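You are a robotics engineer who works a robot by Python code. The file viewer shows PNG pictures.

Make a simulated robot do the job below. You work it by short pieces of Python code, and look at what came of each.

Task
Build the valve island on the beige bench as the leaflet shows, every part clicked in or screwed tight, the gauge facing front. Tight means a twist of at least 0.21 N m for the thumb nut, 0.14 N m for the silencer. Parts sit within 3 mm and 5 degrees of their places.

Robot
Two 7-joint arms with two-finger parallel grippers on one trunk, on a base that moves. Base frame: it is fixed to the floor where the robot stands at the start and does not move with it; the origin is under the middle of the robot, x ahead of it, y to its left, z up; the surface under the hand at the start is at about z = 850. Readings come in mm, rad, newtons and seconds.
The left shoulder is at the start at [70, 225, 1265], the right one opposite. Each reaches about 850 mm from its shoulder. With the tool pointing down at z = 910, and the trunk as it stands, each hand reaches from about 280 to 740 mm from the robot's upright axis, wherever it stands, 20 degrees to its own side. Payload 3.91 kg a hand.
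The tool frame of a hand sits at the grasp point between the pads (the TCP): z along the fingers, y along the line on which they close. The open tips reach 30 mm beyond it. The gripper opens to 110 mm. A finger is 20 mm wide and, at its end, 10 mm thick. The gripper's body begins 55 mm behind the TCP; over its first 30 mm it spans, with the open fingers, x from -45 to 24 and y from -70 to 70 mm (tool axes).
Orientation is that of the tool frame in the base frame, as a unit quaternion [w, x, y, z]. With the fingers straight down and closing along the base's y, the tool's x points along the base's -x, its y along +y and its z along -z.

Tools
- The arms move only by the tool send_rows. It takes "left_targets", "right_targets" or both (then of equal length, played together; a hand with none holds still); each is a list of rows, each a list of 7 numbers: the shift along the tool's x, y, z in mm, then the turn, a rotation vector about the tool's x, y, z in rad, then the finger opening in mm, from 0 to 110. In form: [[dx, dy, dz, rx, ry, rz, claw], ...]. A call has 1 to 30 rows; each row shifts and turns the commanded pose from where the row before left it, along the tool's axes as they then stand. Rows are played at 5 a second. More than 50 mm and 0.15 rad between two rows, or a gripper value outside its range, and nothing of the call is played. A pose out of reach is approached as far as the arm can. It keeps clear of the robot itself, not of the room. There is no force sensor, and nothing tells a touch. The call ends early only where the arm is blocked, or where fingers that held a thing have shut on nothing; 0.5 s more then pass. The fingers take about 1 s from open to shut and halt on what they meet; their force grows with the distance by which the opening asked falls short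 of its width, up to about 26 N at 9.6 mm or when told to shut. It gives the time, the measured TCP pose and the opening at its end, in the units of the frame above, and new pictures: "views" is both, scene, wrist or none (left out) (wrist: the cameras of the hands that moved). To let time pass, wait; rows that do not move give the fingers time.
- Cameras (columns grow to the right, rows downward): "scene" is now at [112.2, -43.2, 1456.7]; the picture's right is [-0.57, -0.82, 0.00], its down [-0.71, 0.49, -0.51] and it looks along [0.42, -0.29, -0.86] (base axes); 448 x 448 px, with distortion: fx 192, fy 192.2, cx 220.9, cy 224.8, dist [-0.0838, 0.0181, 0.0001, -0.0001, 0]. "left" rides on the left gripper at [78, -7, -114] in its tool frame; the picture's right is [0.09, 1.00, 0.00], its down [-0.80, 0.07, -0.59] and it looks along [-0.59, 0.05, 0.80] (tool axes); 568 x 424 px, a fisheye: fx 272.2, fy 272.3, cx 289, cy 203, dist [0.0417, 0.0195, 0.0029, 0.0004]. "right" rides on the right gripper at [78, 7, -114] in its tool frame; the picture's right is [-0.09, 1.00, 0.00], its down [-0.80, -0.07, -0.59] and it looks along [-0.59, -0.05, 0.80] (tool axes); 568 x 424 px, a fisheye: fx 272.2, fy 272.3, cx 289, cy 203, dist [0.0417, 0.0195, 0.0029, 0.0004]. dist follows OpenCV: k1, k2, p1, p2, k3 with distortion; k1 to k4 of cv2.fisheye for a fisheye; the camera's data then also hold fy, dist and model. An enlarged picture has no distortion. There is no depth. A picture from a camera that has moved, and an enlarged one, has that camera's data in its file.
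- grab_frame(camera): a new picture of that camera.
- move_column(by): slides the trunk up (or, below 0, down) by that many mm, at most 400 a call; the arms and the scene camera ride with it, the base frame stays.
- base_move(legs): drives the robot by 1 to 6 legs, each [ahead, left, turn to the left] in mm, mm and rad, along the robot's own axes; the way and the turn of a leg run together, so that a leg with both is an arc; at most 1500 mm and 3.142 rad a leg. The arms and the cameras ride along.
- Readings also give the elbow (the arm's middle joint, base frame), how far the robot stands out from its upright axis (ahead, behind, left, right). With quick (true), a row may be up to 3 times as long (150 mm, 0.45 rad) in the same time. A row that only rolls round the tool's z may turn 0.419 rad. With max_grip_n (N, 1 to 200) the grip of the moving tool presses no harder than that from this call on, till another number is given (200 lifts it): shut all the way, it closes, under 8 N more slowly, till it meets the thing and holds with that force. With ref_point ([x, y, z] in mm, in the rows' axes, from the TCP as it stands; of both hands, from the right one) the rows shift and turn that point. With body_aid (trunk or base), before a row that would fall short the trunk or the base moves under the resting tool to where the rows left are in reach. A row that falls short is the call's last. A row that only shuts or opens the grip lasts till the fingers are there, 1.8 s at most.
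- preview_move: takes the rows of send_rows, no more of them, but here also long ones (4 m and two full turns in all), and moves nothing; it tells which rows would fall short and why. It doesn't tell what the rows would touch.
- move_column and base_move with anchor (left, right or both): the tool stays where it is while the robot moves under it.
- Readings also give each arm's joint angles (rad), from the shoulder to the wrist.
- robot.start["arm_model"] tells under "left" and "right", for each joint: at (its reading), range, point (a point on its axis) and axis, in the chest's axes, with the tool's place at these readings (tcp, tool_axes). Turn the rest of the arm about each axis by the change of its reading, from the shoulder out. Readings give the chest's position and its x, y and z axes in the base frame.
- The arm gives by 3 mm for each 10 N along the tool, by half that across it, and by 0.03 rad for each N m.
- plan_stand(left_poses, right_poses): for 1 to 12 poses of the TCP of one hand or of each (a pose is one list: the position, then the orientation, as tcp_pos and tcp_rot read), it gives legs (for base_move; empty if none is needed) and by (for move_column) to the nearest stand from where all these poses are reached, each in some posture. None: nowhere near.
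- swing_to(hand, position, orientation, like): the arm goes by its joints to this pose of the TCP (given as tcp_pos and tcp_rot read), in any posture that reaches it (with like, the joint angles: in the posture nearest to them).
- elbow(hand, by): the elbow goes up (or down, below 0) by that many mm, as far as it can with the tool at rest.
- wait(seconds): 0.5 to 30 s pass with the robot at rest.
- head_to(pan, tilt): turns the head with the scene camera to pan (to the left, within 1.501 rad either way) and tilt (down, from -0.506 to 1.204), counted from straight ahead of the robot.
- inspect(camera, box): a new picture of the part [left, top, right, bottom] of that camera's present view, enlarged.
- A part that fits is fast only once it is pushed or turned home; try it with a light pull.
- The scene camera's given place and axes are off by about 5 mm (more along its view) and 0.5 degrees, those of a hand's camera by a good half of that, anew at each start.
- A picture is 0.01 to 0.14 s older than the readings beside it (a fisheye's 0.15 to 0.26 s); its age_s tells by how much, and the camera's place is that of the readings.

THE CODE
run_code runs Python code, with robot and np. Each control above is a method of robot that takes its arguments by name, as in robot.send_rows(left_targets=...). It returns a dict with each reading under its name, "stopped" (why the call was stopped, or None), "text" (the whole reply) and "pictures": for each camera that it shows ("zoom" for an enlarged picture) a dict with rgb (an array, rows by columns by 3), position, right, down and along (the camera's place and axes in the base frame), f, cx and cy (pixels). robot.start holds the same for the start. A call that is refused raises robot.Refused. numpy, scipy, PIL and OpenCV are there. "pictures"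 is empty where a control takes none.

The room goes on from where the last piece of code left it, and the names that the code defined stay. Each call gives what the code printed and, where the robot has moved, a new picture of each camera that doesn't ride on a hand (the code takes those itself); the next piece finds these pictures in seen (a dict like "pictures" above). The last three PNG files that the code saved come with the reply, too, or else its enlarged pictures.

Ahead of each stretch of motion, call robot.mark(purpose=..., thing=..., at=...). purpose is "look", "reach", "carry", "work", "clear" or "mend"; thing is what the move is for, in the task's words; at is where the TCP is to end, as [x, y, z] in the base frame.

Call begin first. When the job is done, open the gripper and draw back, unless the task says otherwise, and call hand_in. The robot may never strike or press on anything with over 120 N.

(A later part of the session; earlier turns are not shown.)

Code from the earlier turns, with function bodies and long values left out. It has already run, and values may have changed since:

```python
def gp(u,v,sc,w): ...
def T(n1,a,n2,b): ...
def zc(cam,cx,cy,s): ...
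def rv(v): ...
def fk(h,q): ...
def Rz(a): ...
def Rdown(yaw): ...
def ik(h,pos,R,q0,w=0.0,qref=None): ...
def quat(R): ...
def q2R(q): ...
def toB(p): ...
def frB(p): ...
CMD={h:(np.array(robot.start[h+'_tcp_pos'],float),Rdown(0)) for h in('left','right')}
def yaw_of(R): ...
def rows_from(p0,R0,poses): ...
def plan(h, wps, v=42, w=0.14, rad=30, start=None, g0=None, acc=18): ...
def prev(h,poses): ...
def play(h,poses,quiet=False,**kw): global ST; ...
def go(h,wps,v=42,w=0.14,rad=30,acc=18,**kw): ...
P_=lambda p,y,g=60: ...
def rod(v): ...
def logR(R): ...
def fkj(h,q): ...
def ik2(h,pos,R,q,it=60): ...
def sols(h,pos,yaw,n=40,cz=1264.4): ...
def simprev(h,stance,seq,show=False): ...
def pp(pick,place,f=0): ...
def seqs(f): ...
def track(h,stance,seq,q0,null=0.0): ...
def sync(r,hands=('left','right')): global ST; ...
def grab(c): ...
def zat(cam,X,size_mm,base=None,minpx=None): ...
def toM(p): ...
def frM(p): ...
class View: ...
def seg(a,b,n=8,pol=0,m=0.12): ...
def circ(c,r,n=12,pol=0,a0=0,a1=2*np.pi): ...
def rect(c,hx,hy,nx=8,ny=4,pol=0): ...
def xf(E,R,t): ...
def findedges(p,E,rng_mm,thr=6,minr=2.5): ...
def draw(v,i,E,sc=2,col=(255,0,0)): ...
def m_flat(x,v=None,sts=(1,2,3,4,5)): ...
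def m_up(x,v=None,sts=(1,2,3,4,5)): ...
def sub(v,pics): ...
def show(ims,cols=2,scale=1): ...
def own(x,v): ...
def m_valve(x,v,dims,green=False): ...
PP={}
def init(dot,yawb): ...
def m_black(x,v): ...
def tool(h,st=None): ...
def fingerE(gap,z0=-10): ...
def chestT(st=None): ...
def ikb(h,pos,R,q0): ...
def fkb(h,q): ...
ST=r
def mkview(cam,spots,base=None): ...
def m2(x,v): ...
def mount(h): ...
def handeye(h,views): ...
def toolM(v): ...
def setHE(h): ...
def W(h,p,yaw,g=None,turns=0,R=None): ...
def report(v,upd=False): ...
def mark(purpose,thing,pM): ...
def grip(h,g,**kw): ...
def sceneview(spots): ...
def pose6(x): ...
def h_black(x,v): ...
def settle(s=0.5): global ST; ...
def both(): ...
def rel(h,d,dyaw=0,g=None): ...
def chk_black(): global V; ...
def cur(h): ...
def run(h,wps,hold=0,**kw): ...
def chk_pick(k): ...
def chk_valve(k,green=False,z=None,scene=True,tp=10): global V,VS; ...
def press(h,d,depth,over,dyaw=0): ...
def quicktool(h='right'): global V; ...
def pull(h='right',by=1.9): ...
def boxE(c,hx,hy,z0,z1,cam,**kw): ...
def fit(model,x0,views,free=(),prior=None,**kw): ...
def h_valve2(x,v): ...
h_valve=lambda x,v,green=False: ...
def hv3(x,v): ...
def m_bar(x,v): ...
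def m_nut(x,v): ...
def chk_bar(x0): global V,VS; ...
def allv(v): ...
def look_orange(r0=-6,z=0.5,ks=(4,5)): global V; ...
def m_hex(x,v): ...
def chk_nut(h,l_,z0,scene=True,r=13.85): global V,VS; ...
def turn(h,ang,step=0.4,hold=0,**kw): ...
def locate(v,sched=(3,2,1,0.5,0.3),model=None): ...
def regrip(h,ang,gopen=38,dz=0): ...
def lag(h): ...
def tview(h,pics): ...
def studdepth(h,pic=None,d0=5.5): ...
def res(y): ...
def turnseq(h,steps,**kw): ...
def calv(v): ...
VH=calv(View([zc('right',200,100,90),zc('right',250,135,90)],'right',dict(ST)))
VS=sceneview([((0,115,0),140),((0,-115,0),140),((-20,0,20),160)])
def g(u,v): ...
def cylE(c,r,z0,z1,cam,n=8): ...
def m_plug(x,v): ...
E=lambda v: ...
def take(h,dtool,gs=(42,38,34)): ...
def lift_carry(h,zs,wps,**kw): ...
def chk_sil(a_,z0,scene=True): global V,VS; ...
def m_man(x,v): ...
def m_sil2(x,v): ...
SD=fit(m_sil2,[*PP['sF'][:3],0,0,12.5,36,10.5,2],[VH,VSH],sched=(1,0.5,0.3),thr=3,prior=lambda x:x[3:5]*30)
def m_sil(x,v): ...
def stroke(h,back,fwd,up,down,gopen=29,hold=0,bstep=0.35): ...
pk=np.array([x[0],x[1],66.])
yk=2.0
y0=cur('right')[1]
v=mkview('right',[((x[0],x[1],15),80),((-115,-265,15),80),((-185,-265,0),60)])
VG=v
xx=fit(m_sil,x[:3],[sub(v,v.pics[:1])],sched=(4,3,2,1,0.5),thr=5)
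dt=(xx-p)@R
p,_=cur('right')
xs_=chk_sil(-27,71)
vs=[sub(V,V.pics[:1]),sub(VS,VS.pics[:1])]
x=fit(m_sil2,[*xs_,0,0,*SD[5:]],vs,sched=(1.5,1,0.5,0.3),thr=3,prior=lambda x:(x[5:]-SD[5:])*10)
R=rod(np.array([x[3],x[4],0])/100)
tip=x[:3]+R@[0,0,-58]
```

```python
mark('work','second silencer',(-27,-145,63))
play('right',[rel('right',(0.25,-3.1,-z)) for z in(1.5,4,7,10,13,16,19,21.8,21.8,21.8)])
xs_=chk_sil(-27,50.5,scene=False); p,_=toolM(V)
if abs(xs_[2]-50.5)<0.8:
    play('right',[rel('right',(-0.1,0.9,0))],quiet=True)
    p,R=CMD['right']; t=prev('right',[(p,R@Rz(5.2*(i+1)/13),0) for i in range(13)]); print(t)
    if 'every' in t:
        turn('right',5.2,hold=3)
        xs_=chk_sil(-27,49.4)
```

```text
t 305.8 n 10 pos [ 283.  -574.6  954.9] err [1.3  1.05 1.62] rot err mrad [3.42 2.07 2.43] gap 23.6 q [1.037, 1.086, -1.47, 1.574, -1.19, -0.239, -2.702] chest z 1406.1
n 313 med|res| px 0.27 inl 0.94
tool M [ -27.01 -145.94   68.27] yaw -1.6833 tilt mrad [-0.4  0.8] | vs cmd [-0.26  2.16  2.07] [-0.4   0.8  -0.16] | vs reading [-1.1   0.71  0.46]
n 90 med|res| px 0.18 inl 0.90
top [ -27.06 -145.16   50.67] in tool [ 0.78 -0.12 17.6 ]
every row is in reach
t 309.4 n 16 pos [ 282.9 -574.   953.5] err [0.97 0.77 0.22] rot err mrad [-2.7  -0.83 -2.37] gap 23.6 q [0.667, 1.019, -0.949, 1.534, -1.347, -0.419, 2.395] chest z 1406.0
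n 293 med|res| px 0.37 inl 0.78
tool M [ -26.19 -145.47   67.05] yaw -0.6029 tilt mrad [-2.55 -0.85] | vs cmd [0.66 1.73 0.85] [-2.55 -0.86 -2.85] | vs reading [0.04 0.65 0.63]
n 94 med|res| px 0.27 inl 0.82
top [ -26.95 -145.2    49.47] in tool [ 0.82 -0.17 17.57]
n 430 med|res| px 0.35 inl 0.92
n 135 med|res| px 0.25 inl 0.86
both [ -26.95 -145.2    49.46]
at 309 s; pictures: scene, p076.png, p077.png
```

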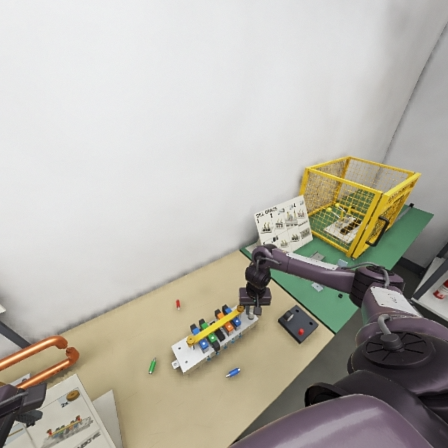

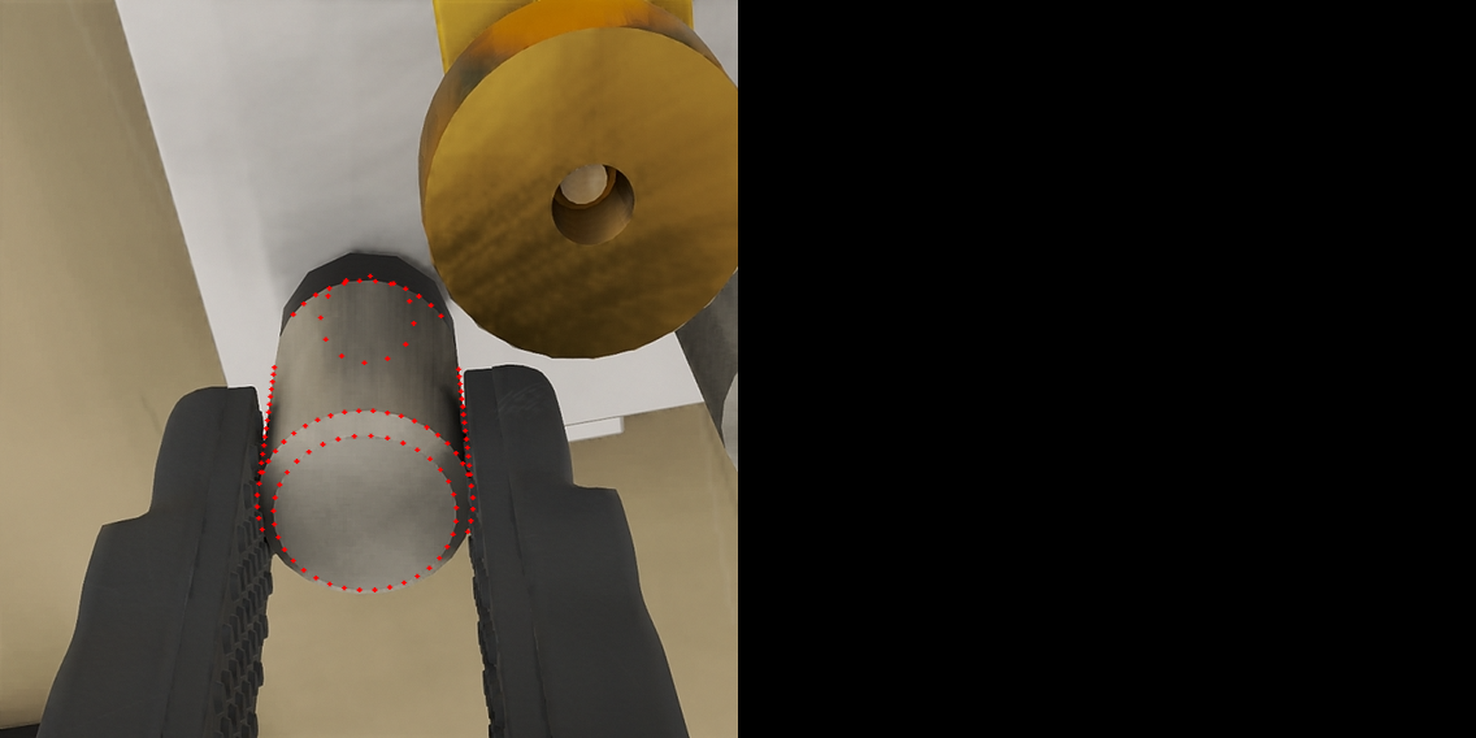

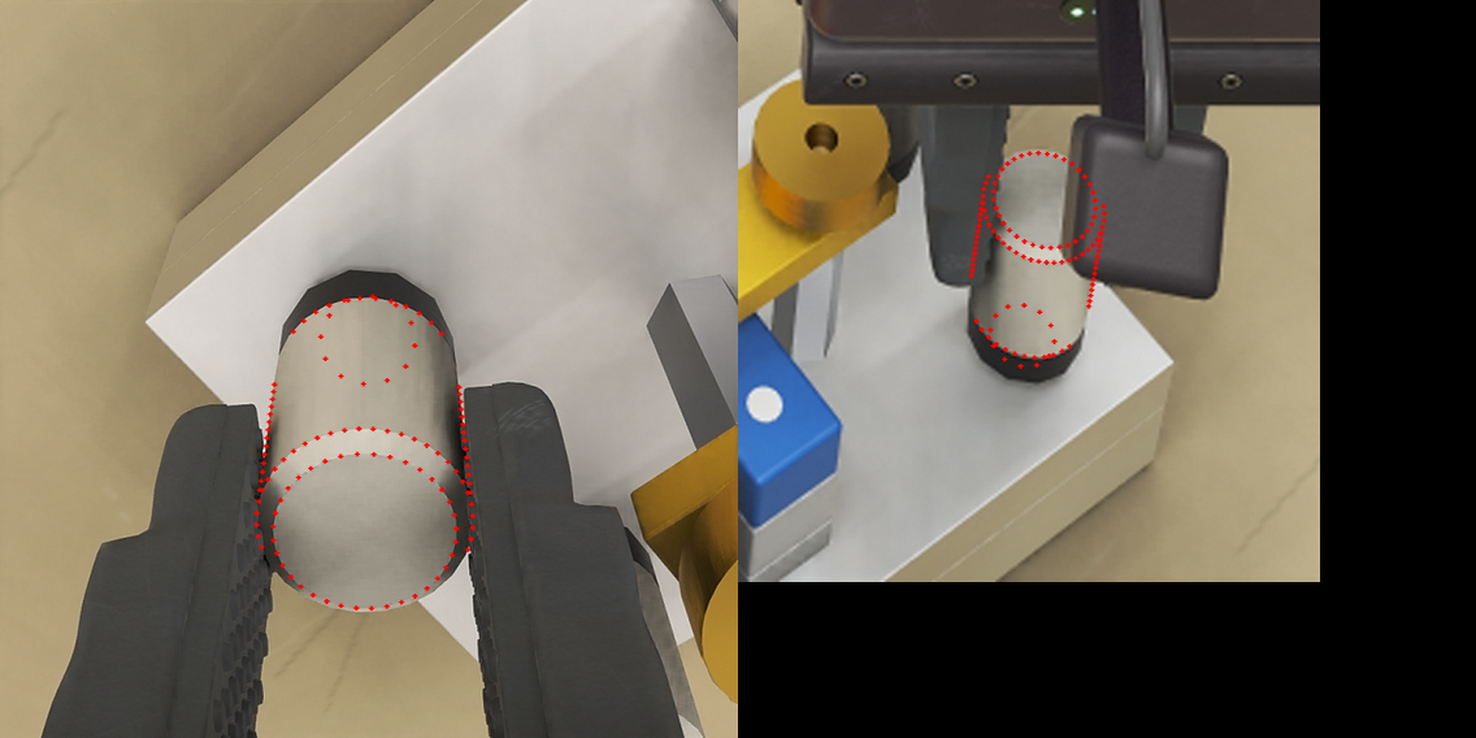

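```python
stroke('right',5.2,5.2,1.3,1.3)
stroke('right',5.2,5.2,0.2,1.3,hold=3)
xs_=chk_sil(-27,47.2)
```

```text
t 314.5 n 15 pos [ 281.4 -573.   952.7] err [-0.53  1.77 -1.88] rot err mrad [ 2.75 -0.68 -3.06] gap 28.7 q [1.087, 1.091, -1.543, 1.585, -1.161, -0.22, -2.686] chest z 1403.2
t 318.4 n 13 pos [ 283.4 -573.5  952.2] err [ 1.47  1.27 -1.08] rot err mrad [ 0.    0.   -5.08] gap 23.5 q [0.663, 1.018, -0.946, 1.531, -1.346, -0.421, 2.395] chest z 1405.5
t 322.9 n 15 pos [ 280.9 -573.3  951.9] err [-1.03  1.47 -1.58] rot err mrad [ 5.14  3.1  -4.77] gap 29.4 q [1.087, 1.086, -1.55, 1.578, -1.157, -0.22, -2.684] chest z 1405.3
t 327.2 n 16 pos [ 283.8 -573.4  951.2] err [ 1.87  1.37 -0.98] rot err mrad [ -5.4   -1.67 -11.31] gap 23.5 q [0.649, 1.019, -0.93, 1.538, -1.346, -0.429, 2.398] chest z 1405.2
n 293 med|res| px 0.41 inl 0.83
tool M [ -26.14 -145.59   64.31] yaw -0.6117 tilt mrad [-6.16 -2.88] | vs cmd [ 0.71  1.61 -0.79] [ -6.15  -2.91 -11.71] | vs reading [-0.54 -0.34  0.2 ]
n 91 med|res| px 0.28 inl 0.81
top [ -27.08 -145.14   47.61] in tool [ 1.12 -0.12 16.7 ]
n 429 med|res| px 0.34 inl 0.93
n 123 med|res| px 0.29 inl 0.89
both [ -27.03 -145.18   47.46]
at 327 s; pictures: scene, p078.png
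```

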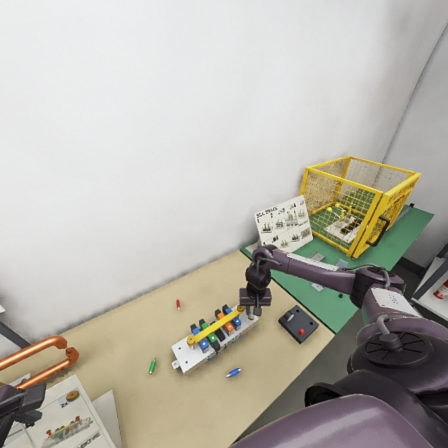

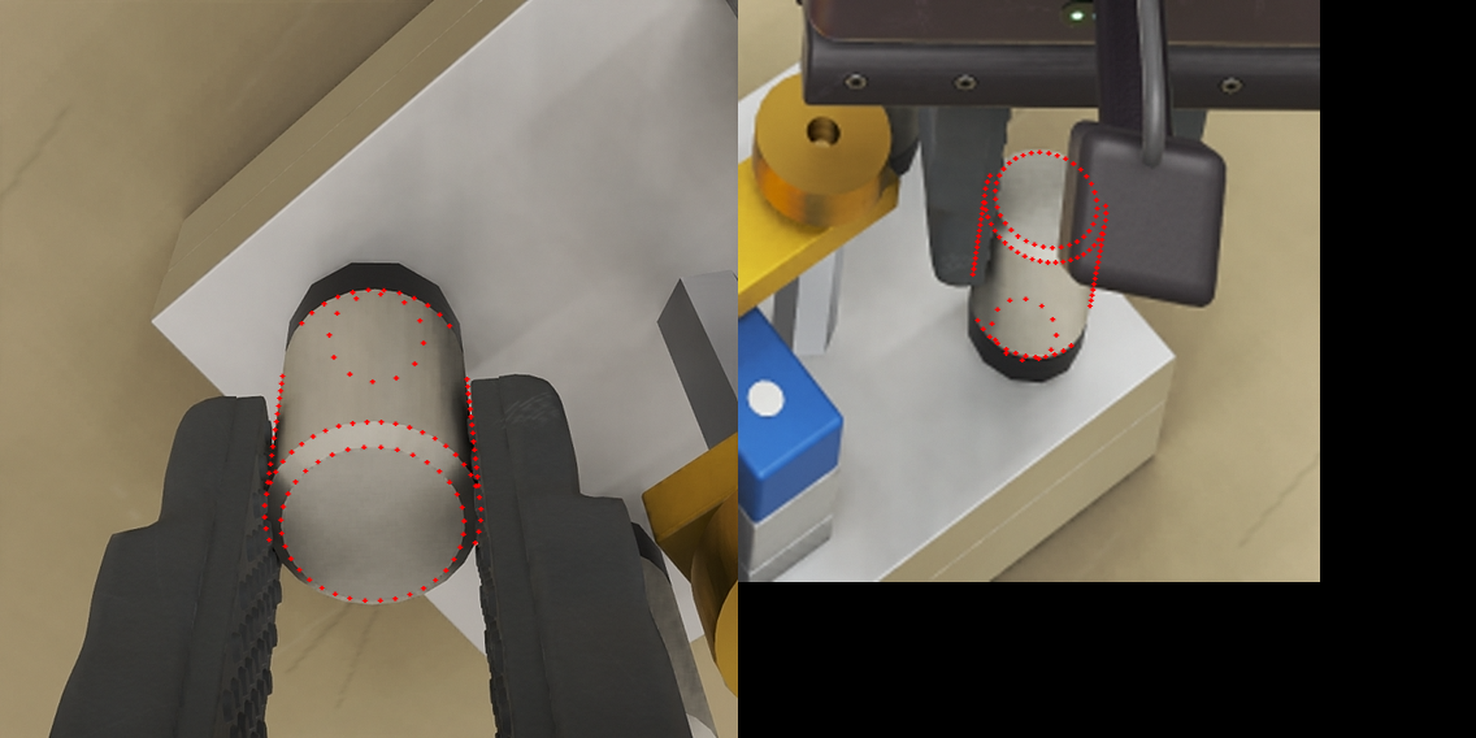

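```python
play('right',[rel('right',(-0.4,0.2,0.3),g=29.5)],quiet=True); turn('right',-5.3,step=0.35)
play('right',[rel('right',(0,0,0),g=0),rel('right',(0,0,-1.0),g=0)],quiet=True)
turnseq('right',[0.4]*10+[0.35,0.3,0.25,0.25,0.2,0.2,0,0,0])
xs_=chk_sil(-27,46.5); Ra=toolM(V)[1]
```

```text
t 331.8 n 16 pos [ 281.6 -572.2  951.6] err [-0.03  2.24 -0.88] rot err mrad [ 2.24 -3.32 -4.87] gap 29.4 q [1.084, 1.089, -1.55, 1.581, -1.148, -0.223, -2.786] chest z 1404.5
t 336.7 n 19 pos [ 282.6 -573.5  950.8] err [ 0.97  0.94 -0.68] rot err mrad [5.57 0.98 6.03] gap 23.6 q [0.644, 1.014, -0.92, 1.529, -1.354, -0.424, 2.625] chest z 1404.6
n 310 med|res| px 0.41 inl 0.87
tool M [ -26.64 -145.43   63.83] yaw -0.8451 tilt mrad [2.85 2.52] | vs cmd [ 0.61  1.57 -0.57] [2.86 2.51 4.91] | vs reading [0.05 0.34 0.12]
n 93 med|res| px 0.27 inl 0.85
top [ -27.05 -145.17   46.76] in tool [ 0.4  -0.13 17.08]
n 438 med|res| px 0.33 inl 0.93
n 126 med|res| px 0.31 inl 0.83
both [ -27.04 -145.17   46.72]
at 337 s; pictures: scene, p079.png
```

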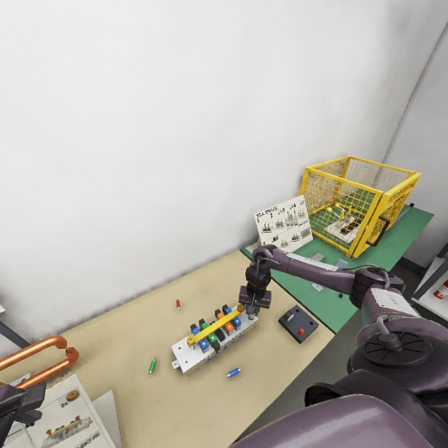

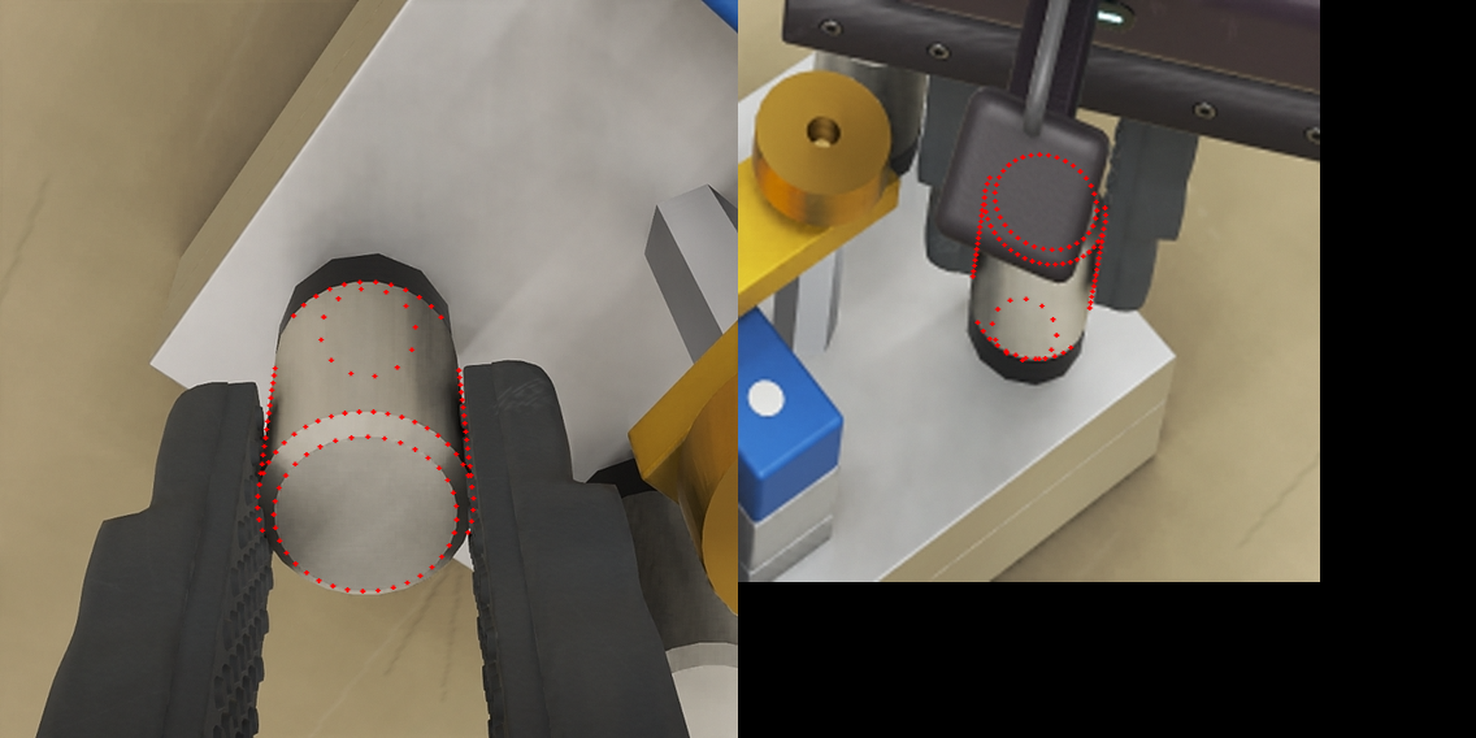

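```python
mark('clear','second silencer',(-27,-145,115))
play('right',[rel('right',(0,0,0.3),g=29)]*3)
V=mkview('right',[((-27,-145,25),90),((27,-145,0),90),((-27,-100,10),100),((-25,-60,40),100),((30,-55,30),100)]); locate(V); _,Rb=report(V); print('spring-back',1000*(yaw_of(Ra)-yaw_of(Rb)))
def m_gauge(x,v):
    # x: centre(3), roll, pitch, yaw, R, front, back, dial radius
    R,t=pose6(x); c=(v.t-t)@R; r,f,b,rd=x[6:10]; P=np.array([[0,0,1],[1,0,0],[0,1,0.]])   # local z -> a
    cl=c@P; a=np.arctan2(cl[1],cl[0]); be=np.arccos(r/np.linalg.norm(cl[:2])); front=getattr(v,'front',True)
    E=[seg((r*np.cos(a+s*be),r*np.sin(a+s*be),-f),(r*np.cos(a+s*be),r*np.sin(a+s*be),b),10) for s in(-1,1)]
    E+=[circ((0,0,b),r,24,0,a-be*0.9,a+be*0.9),circ((0,0,-f),r,24,0,a-be*0.9,a+be*0.9)]
    if front: E.append(circ((0,0,-f-0.2),rd,40,0))
    return xf(xf(np.vstack(E),P,np.zeros(3)),R,t)
VS=sceneview([((0,115,0),140),((0,-115,0),140),((-20,0,20),160)]); locate(VS); LASTS=VS
gv=[sub(VG,VG.pics[1:2]),sub(VH,VH.pics[1:2]),sub(VS,[zat('scene',frM((-115,-265,12)),70)])]
GD=fit(m_gauge,[-115,-265.2,16,0,0,0,20,11,9.5,18],gv,sched=(2.5,1.5,1,0.5),thr=4,prior=lambda x:np.r_[x[3:5]*30,(x[0]+115.1)*10]); print(GD,fit.sd)
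show([draw(v,0,m_gauge(GD,v),1) for v in gv],3,1)
```

```text
t 338.1 n 3 pos [ 281.1 -573.5  950.7] err [-0.53  0.94 -1.08] rot err mrad [ 5.57  0.98 -3.96] gap 29.8 q [0.644, 1.012, -0.918, 1.525, -1.354, -0.422, 2.63] chest z 1404.6
n 318 med|res| px 0.36 inl 0.85
tool M [ -26.96 -146.7    63.34] yaw -0.8541 tilt mrad [3.19 3.48] | vs cmd [ 0.29  0.3  -1.36] [ 3.18  3.48 -4.08] | vs reading [ 1.12 -0.38 -0.28]
spring-back 8.99325895840153
n 373 med|res| px 0.35 inl 0.93
n 222 med|res| px 0.56 inl 0.71
[-115.1  -265.     15.97   -0.     -0.     -0.27   20.     11.07   10.84   18.03] [0.05 0.04 0.05 0.02 0.02 0.1  0.03 0.05 0.06 0.03]
at 338 s; pictures: scene, p080.png
```

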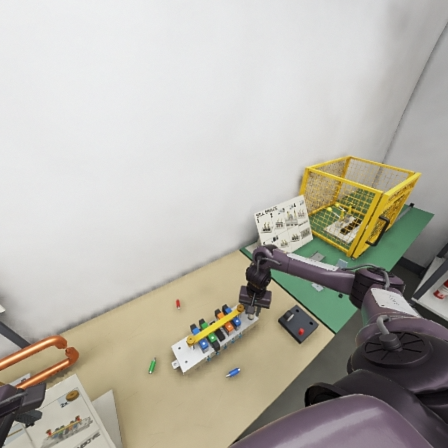

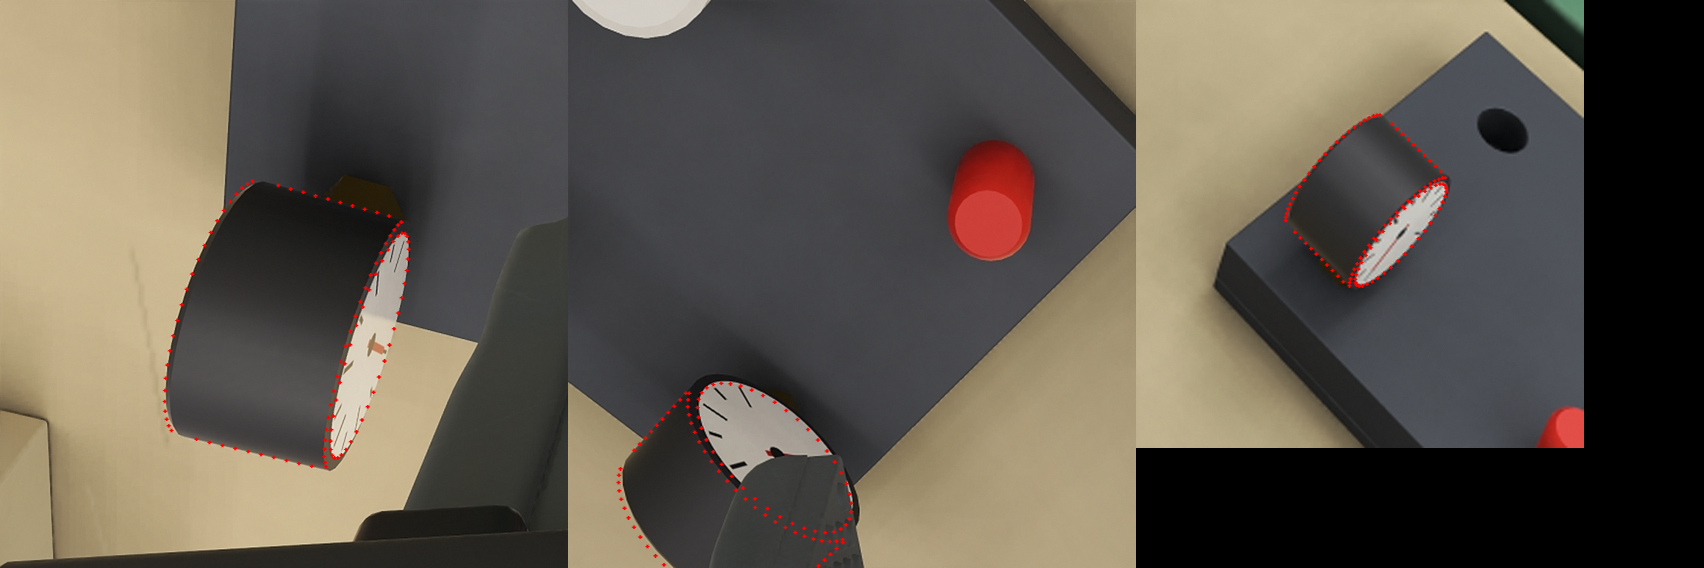

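```python
pk=np.array([-185.1,-265.1,44.]); yk=np.pi/2; y0=cur('right')[1]
def m_plug2(x,v):
    R=rod(np.array([x[3],x[4],0])/100); t=np.array(x[:3]); c=(v.t-t)@R; r,L,rt=x[5:8]
    return xf(np.vstack([circ((0,0,0),rt,30,0),cylE(np.zeros(3),r,-L,-2,c,12)]),R,t)
PD=fit(m_plug2,[-185.2,-265.2,8.6,0,0,7.5,24,6],[sub(VG,VG.pics[2:3]),sub(VH,VH.pics[1:2]),sub(VS,[zat('scene',frM((-185,-265,0)),70)])],sched=(1,0.5,0.3),thr=4,prior=lambda x:x[3:5]*30); print(PD)
m_pl=lambda x,v:m_plug2(np.r_[x[:3],0,0,PD[5:]],v)
wps=[W('right',(-40,-160,125),y0+0.1,30),W('right',(pk[0],pk[1],100),yk,36),W('right',pk,yk,36)]
t=prev('right',plan('right',wps+[W('right',(pk[0],pk[1],22),yk),W('right',(pk[0],pk[1],120),yk),W('right',(-27,145,125),yk),W('right',(-27,145,32),yk)])); print(t)
if 'every' in t:
    mark('reach','red plug',(pk[0],pk[1],23))
    lift_carry('right',(4,10,18,28,40,52),wps,acc=14,rad=25); settle(0.6)
    v=mkview('right',[((pk[0],pk[1],0),70)]); p,R=toolM(v)
    xx=fit(m_pl,PD[:3],[v],sched=(4,3,2,1,0.5),thr=5); dt=(xx-p)@R; print(xx,'in tool',dt)
    show([v.base,draw(v,0,m_pl(xx,v),1)],2,1.2)
```

```text
n 172 med|res| px 0.19 inl 0.80
[-185.19 -264.84    7.87   -0.      0.      7.53   24.12    6.  ]
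every row is in reach
t 344.0 n 27 pos [  90.8 -625.4  928.6] err [-0.88  1.8  -2.48] rot err mrad [  4.43   0.61 -10.05] gap 35.3 q [0.592, 1.562, -1.347, 1.749, -0.824, -0.127, 0.044] chest z 1403.5
n 66 med|res| px 0.11 inl 0.83
[-184.1  -265.53    8.37] in tool [ 2.03 -1.72 32.86]
at 345 s; pictures: scene, p081.png
```

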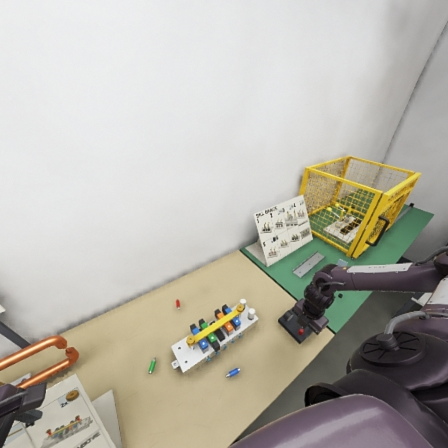

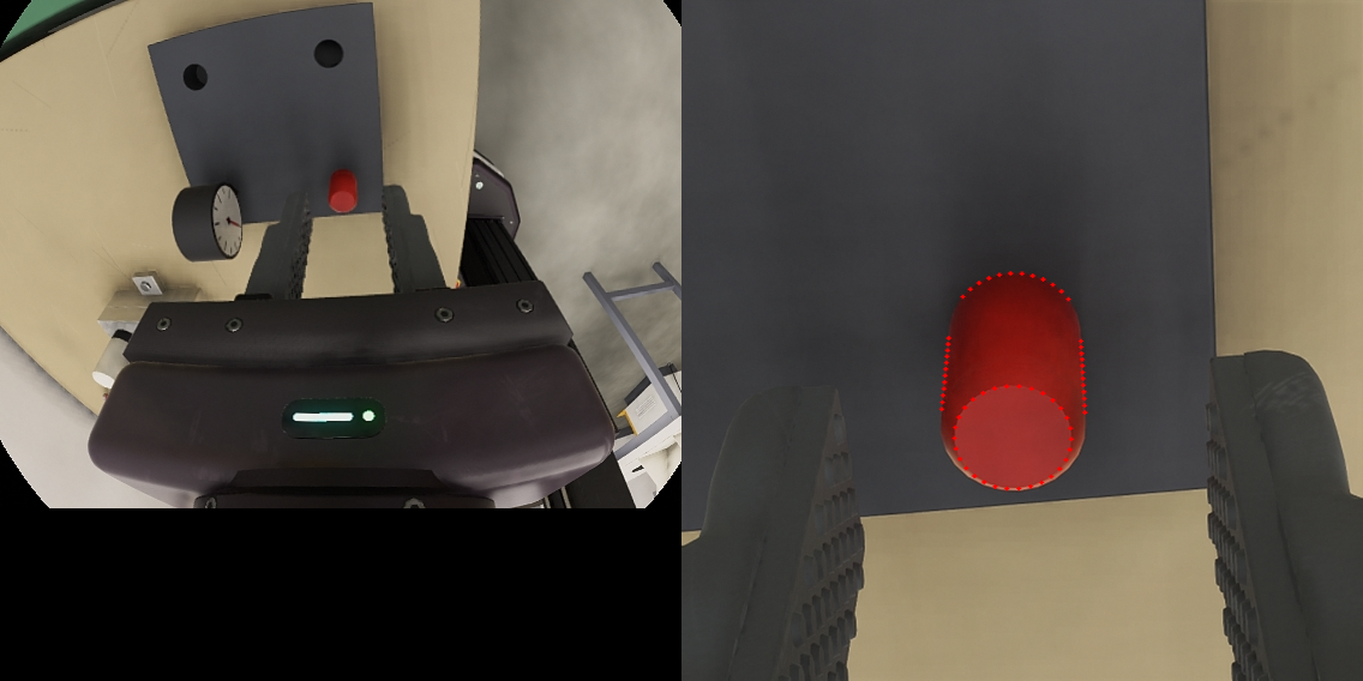

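```python
CMD['right']=(CMD['right'][0],Rz(-0.005)@CMD['right'][1])
take('right',(1.8,-1.7,19.5),gs=(34,30,26))
mark('carry','red plug',(-27,145,38))
p,_=cur('right')
lift_carry('right',(4,11,20,30),[W('right',(p[0],p[1],120),yk),W('right',(-30,148,130),yk),W('right',(-27,145,105),yk),W('right',(-27,145,65),yk)],acc=11,rad=35,v=42); settle(0.8)
SPL2=[((0,145,0),100),((0,106,70),70),((-30,55,35),90),((35,55,30),90)]
def chk_plug(z0,scene=True):
    global V,VS
    V=mkview('right',[((-27,145,z0-15),70)]+SPL2); locate(V); p,R=report(V); vs=[sub(V,V.pics[:1])]
    x=fit(m_pl,[p[0],p[1],z0],vs,sched=(3,2,1,0.5),thr=4); print('top',x,'in tool',(x-p)@R); x=np.r_[x,0,0,PD[5:]]
    if scene:
        VS=sceneview([((-27,145,z0-20),70),((0,115,0),140),((0,-115,0),140),((-20,0,20),160)]); locate(VS); vs.append(sub(VS,VS.pics[:1]))
        x=fit(m_plug2,x,vs,sched=(1.5,1,0.5,0.3),thr=4,prior=lambda x:np.r_[(x[5:]-PD[5:])*10,x[3:5]*0.7]); print('both',x,fit.sd[:5],'tip',x[:3]+rod(np.array([x[3],x[4],0])/100)@[0,0,-38])
    show([draw(v,0,np.vstack([m_plug2(x,v),circ((-27,145,0),4.63)]),1) for v in vs],2,1.3); return x
xp=chk_plug(toM(ST['right_tcp_pos'])[2]-13.5)
```

```text
t 346.0 n 4 pos [  92.5 -628.   910.5] err [-0.1   1.5  -1.08] rot err mrad [ 1.12 -1.65  3.82] gap 13.6 q [0.571, 1.517, -1.361, 1.695, -0.785, -0.133, 0.017] chest z 1403.5
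t 351.4 n 21 pos [ 388.7 -299.2  952.3] err [0.86 3.24 0.22] rot err mrad [ 6.08  1.74 -2.84] gap 13.6 q [1.321, 0.372, -1.888, 1.621, -1.168, -0.251, 1.136] chest z 1405.2
n 329 med|res| px 0.30 inl 0.87
tool M [-27.04 147.33  65.5 ] yaw 1.5656 tilt mrad [2.3  5.22] | vs cmd [-0.04  2.33  0.5 ] [ 2.28  5.22 -5.24] | vs reading [ 0.36 -0.79  0.18]
n 54 med|res| px 0.21 inl 0.91
top [-26.99 147.85  50.74] in tool [-0.49 -0.13 14.77]
n 335 med|res| px 0.33 inl 0.92
n 74 med|res| px 0.30 inl 0.81
both [-27.02 147.02  52.04  -1.62  -1.05   7.    24.12   5.97] [0.02 0.07 0.11 0.37 0.33] tip [-26.62 146.4   14.04]
at 352 s; pictures: scene, p082.png
```

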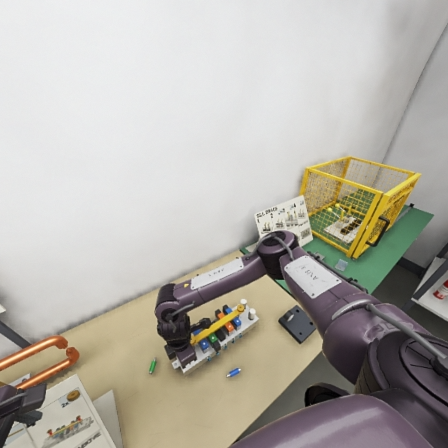

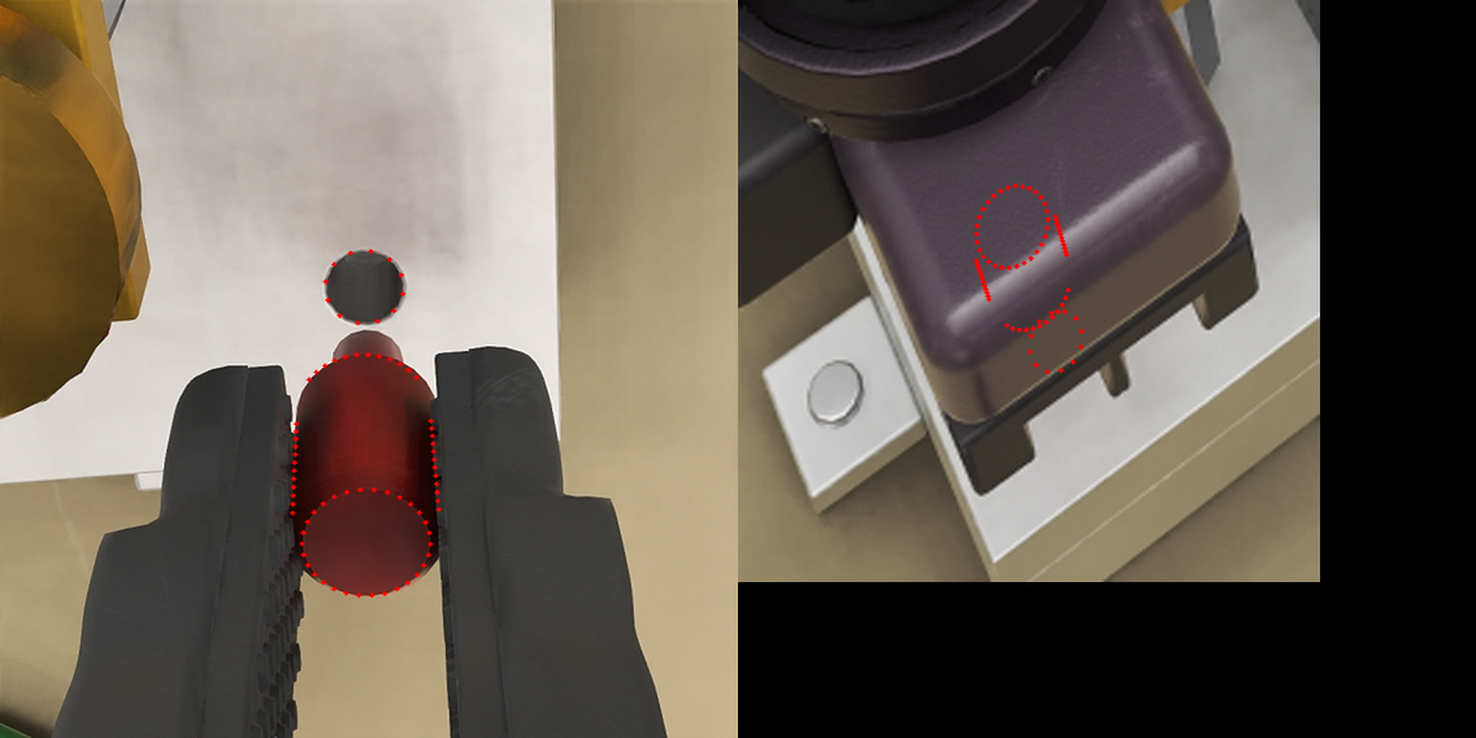

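```python
def m_pl3(x,v,sh=True):
    d=v.t-x[:3]; a=np.arctan2(d[1],d[0]); E=[circ(x[:3],6.0,60,0)]
    if sh: E.append(circ((x[0],x[1],x[2]-PD[6]),PD[5],20,0,a-0.9,a+0.9))
    return np.vstack(E)
p,R=toolM(V); w=sub(V,[V.pics[0],zat('right',frM((-27,147,45)),35)])
for sh in(False,True):
    x=fit(lambda x,v:m_pl3(x,v,sh),xp[:3],[w],sched=(0.5,0.3,0.2),thr=3); print(x,fit.sd,(x-p)@R)
    x=fit(lambda x,v_:m_pl3(x,v_,sh),xx,[v],sched=(0.5,0.3,0.2),thr=3); print(' at pick',(x-toolM(v)[0])@toolM(v)[1])
```

```text
n 106 med|res| px 0.24 inl 0.97
[-27.01 147.74  50.99] [0.01 0.09 0.13] [-0.38 -0.11 14.51]
n 58 med|res| px 0.45 inl 0.76
 at pick [ 3.59 -1.54 29.83]
n 145 med|res| px 0.23 inl 0.97
[-27.02 147.69  51.06] [0.01 0.05 0.08] [-0.33 -0.1  14.44]
n 71 med|res| px 0.18 inl 0.85
 at pick [ 1.97 -1.74 33.02]
at 352 s; pictures: 1000_zoom.png
```

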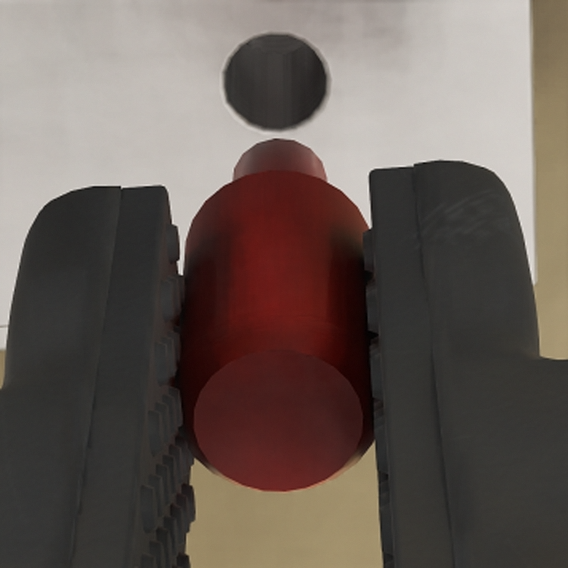

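```python
m_pl=m_pl3
mark('work','red plug',(-27,145,38))
play('right',[rel('right',(0.05,-2.55,-z)) for z in(2,5,8,11,14,17,20,23.5,27,30,32.5,32.5,32.5)])
xp=chk_plug(toM(ST['right_tcp_pos'])[2]-14.4,scene=False)
```

```text
t 354.9 n 13 pos [ 387.4 -303.3  925.7] err [0.44 1.54 6.12] rot err mrad [ 3.3   2.26 -2.84] gap 13.6 q [1.288, 0.349, -1.932, 1.553, -1.105, -0.255, 1.091] chest z 1405.2
n 237 med|res| px 0.24 inl 0.85
tool M [-26.99 144.66  39.21] yaw 1.5652 tilt mrad [0.99 3.93] | vs cmd [-0.04  2.21  6.71] [ 0.98  3.94 -5.57] | vs reading [0.11 0.62 0.59]
n 68 med|res| px 0.13 inl 0.94
top [-26.97 144.95  24.89] in tool [-0.27 -0.08 14.32]
at 355 s; pictures: scene, p083.png
```

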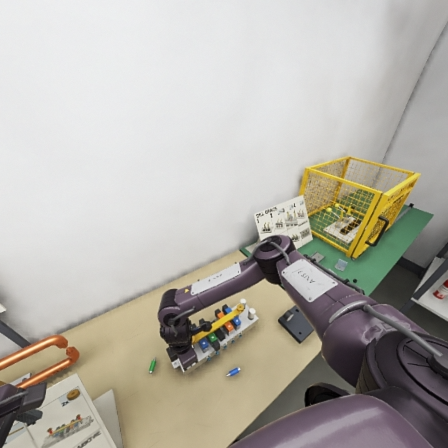

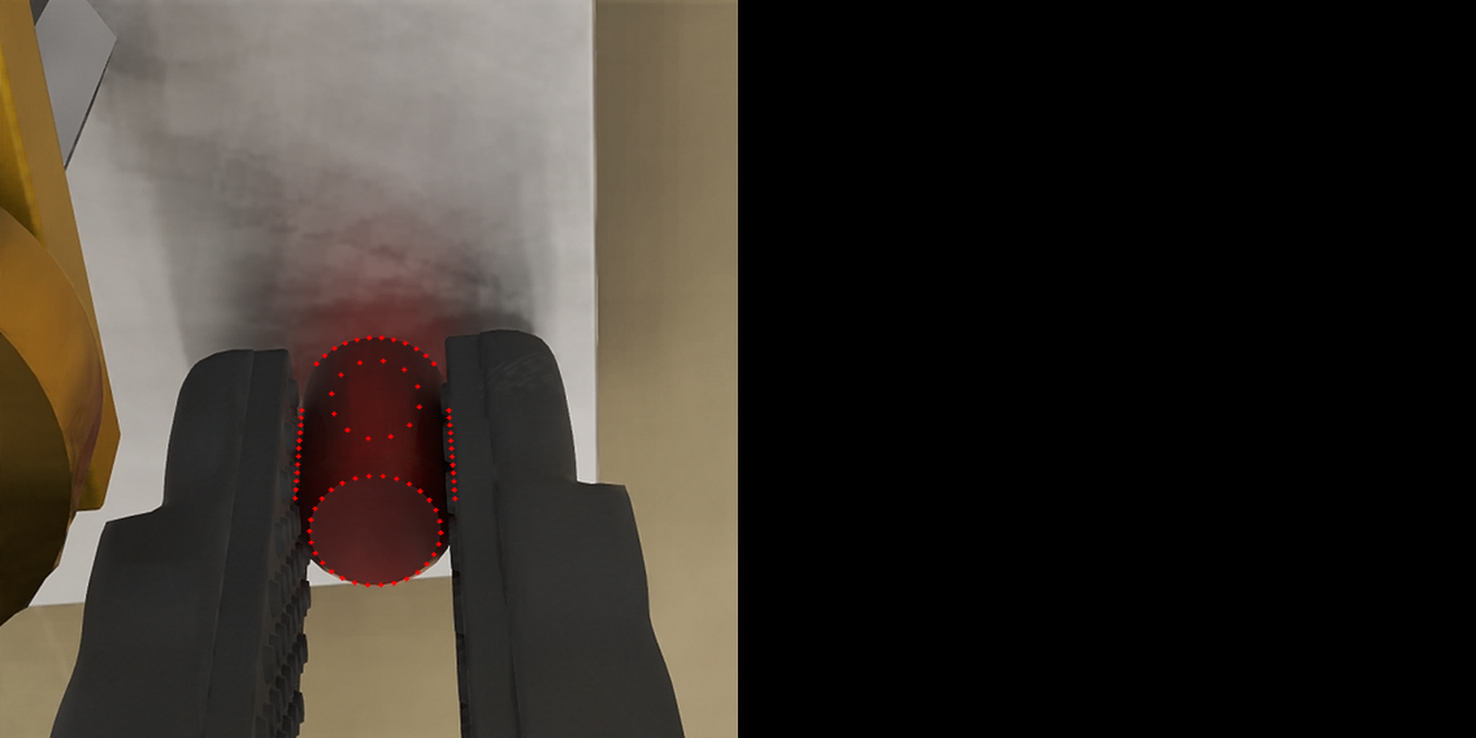

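```python
play('right',[rel('right',(0,0,-z)) for z in(2.5,2.5,2.5)])
xp=chk_plug(24.6,scene=False)
def quicktool(h='right'):
    global V
    V=mkview(h,SPL2); locate(V); return report(V)
pull(by=1.6)
xp=chk_plug(24.6,scene=False)
```

```text
t 355.6 n 3 pos [ 387.3 -303.2  925.7] err [0.34 1.64 8.62] rot err mrad [ 2.78 -0.52 -2.84] gap 13.6 q [1.288, 0.347, -1.932, 1.552, -1.105, -0.255, 1.091] chest z 1405.1
n 243 med|res| px 0.26 inl 0.86
tool M [-27.01 144.71  39.21] yaw 1.5652 tilt mrad [0.24 3.57] | vs cmd [-0.06  2.26  9.21] [ 0.23  3.57 -5.64] | vs reading [0.22 0.61 0.59]
n 71 med|res| px 0.15 inl 0.93
top [-26.97 144.94  24.94] in tool [-0.23 -0.08 14.28]
t 356.5 n 4 pos [ 387.3 -303.3  925.7] err [ 0.34  1.54 -2.19] rot err mrad [ 6.08  1.74 -2.84] gap 13.6 q [1.288, 0.354, -1.93, 1.566, -1.107, -0.26, 1.098] chest z 1404.3
n 221 med|res| px 0.20 inl 0.86
tool M [-26.91 144.64  39.26] yaw 1.5653 tilt mrad [1.37 7.35] | vs cmd [ 0.04  2.19 -1.55] [ 1.35  7.35 -5.54] | vs reading [0.28 0.63 0.64]
rose by 0.04793042449846041
n 237 med|res| px 0.23 inl 0.85
tool M [-26.89 144.65  39.25] yaw 1.5652 tilt mrad [1.63 7.2 ] | vs cmd [ 0.06  2.2  -1.56] [ 1.61  7.2  -5.55] | vs reading [0.3  0.65 0.63]
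n 68 med|res| px 0.20 inl 0.93
top [-26.88 144.97  24.8 ] in tool [-0.29 -0.11 14.46]
at 357 s; pictures: scene, p084.png, p085.png
```

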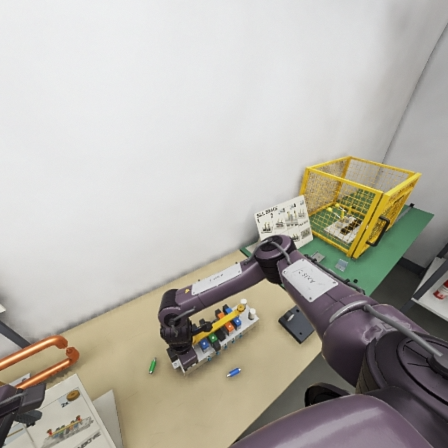

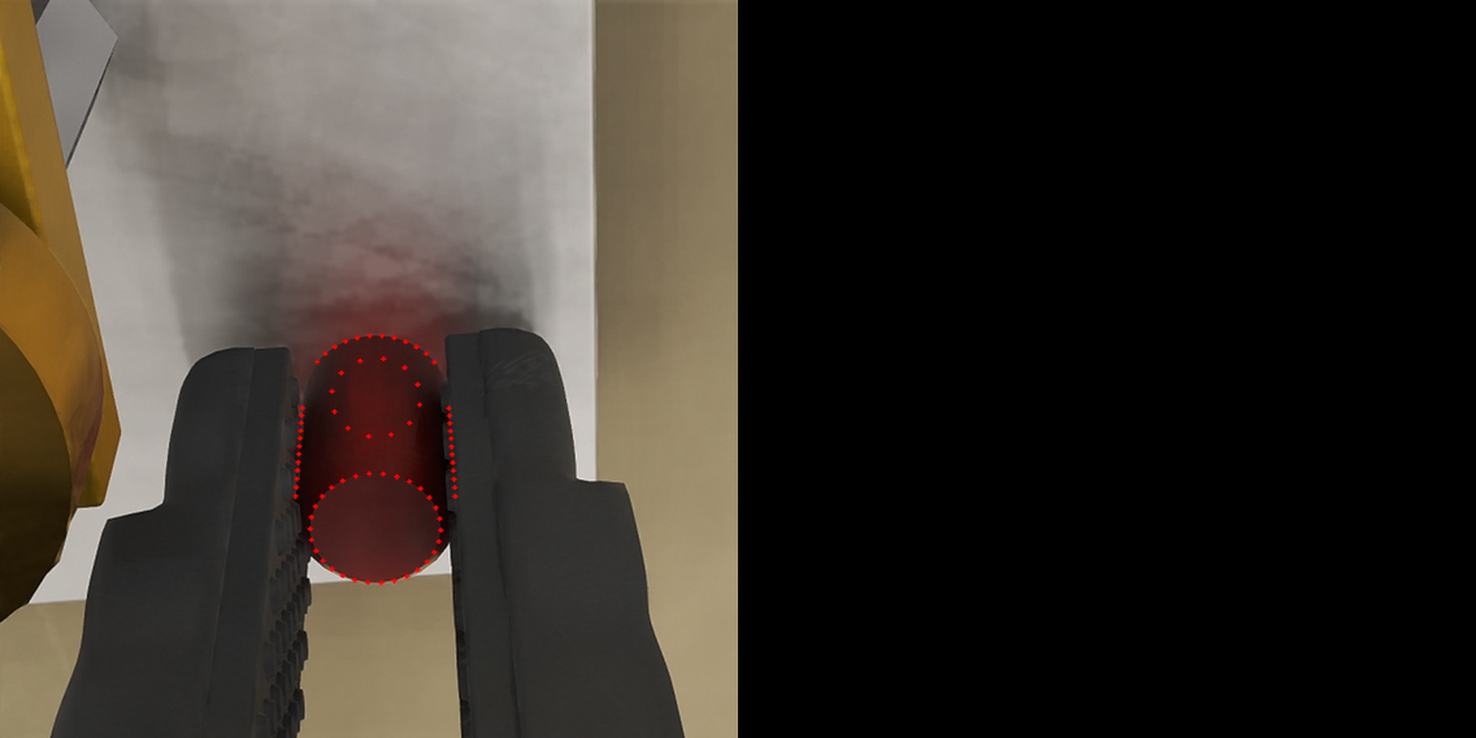

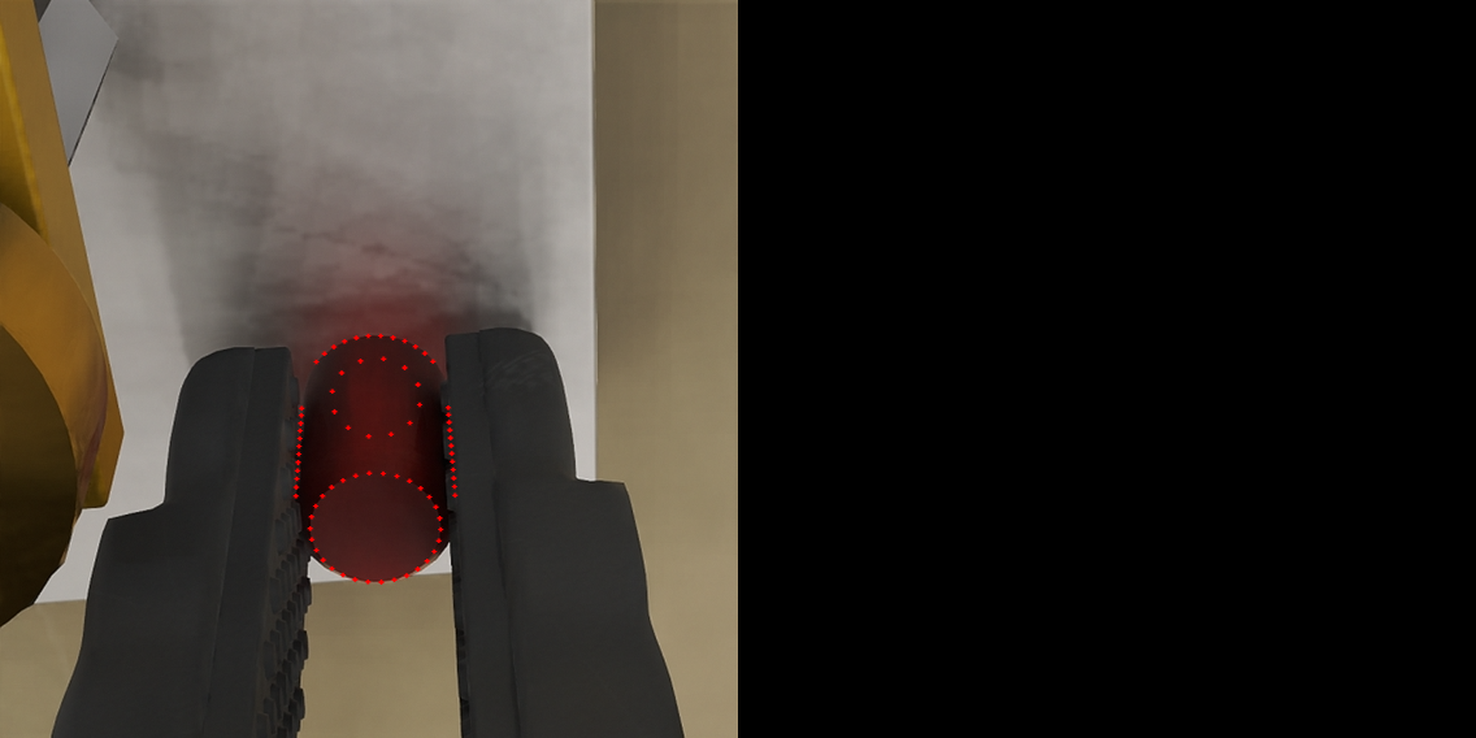

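```python
mark('clear','red plug',(-27,145,115))
play('right',[rel('right',(0,0,-2),g=28)],quiet=True)
pk=np.array([-114.,-266.5,75.]); p,_=cur('right')
mark('reach','gauge',(-115,-265,42))
lift_carry('right',(7,20,40),[W('right',(p[0],p[1],135),yk,36),W('right',(pk[0],pk[1],112),yk,44),W('right',pk,yk,44)],acc=16,rad=25); settle(0.7)
def m_g(x,v):
    R,t=pose6(x); c=(v.t-t)@R; P=np.array([[0,0,1],[1,0,0],[0,1,0.]]); r=20.0; f=11
    cl=c@P; a=np.arctan2(cl[1],cl[0]); be=np.arccos(r/np.linalg.norm(cl[:2]))
    E=[seg((r*np.cos(a+s*be),r*np.sin(a+s*be),-f),(r*np.cos(a+s*be),r*np.sin(a+s*be),f),14) for s in(-1,1)]
    E+=[circ((0,0,s*f),r-0.7,24,0,a-be*0.85,a+be*0.85) for s in(-1,1)]
    return xf(xf(np.vstack(E),P,np.zeros(3)),R,t)
v=mkview('right',[((-115,-265,12),70)]); p,R=toolM(v)
xx=fit(m_g,GD[:6],[v],sched=(4,3,2,1,0.5),thr=4,prior=lambda x:x[3:5]*30); dt=(xx[:3]-p)@R; print(xx,'in tool',dt,'yaw',xx[5]/100+np.pi/2-yaw_of(R))
show([v.base,draw(v,0,m_g(xx,v),1)],2,1.2)
```

```text
t 361.8 n 17 pos [ 159.1 -653.4  960.5] err [ 1.68  0.91 -1.58] rot err mrad [ 8.86  1.21 -1.18] gap 42.2 q [1.37, 1.426, -1.96, 1.639, -0.984, -0.061, 0.099] chest z 1403.6
n 69 med|res| px 0.11 inl 0.90
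[-115.23 -265.96   17.82   -0.     -0.     -0.13] in tool [ 1.78  0.39 55.22] yaw 0.001330744882714674
at 363 s; pictures: scene, p086.png
```

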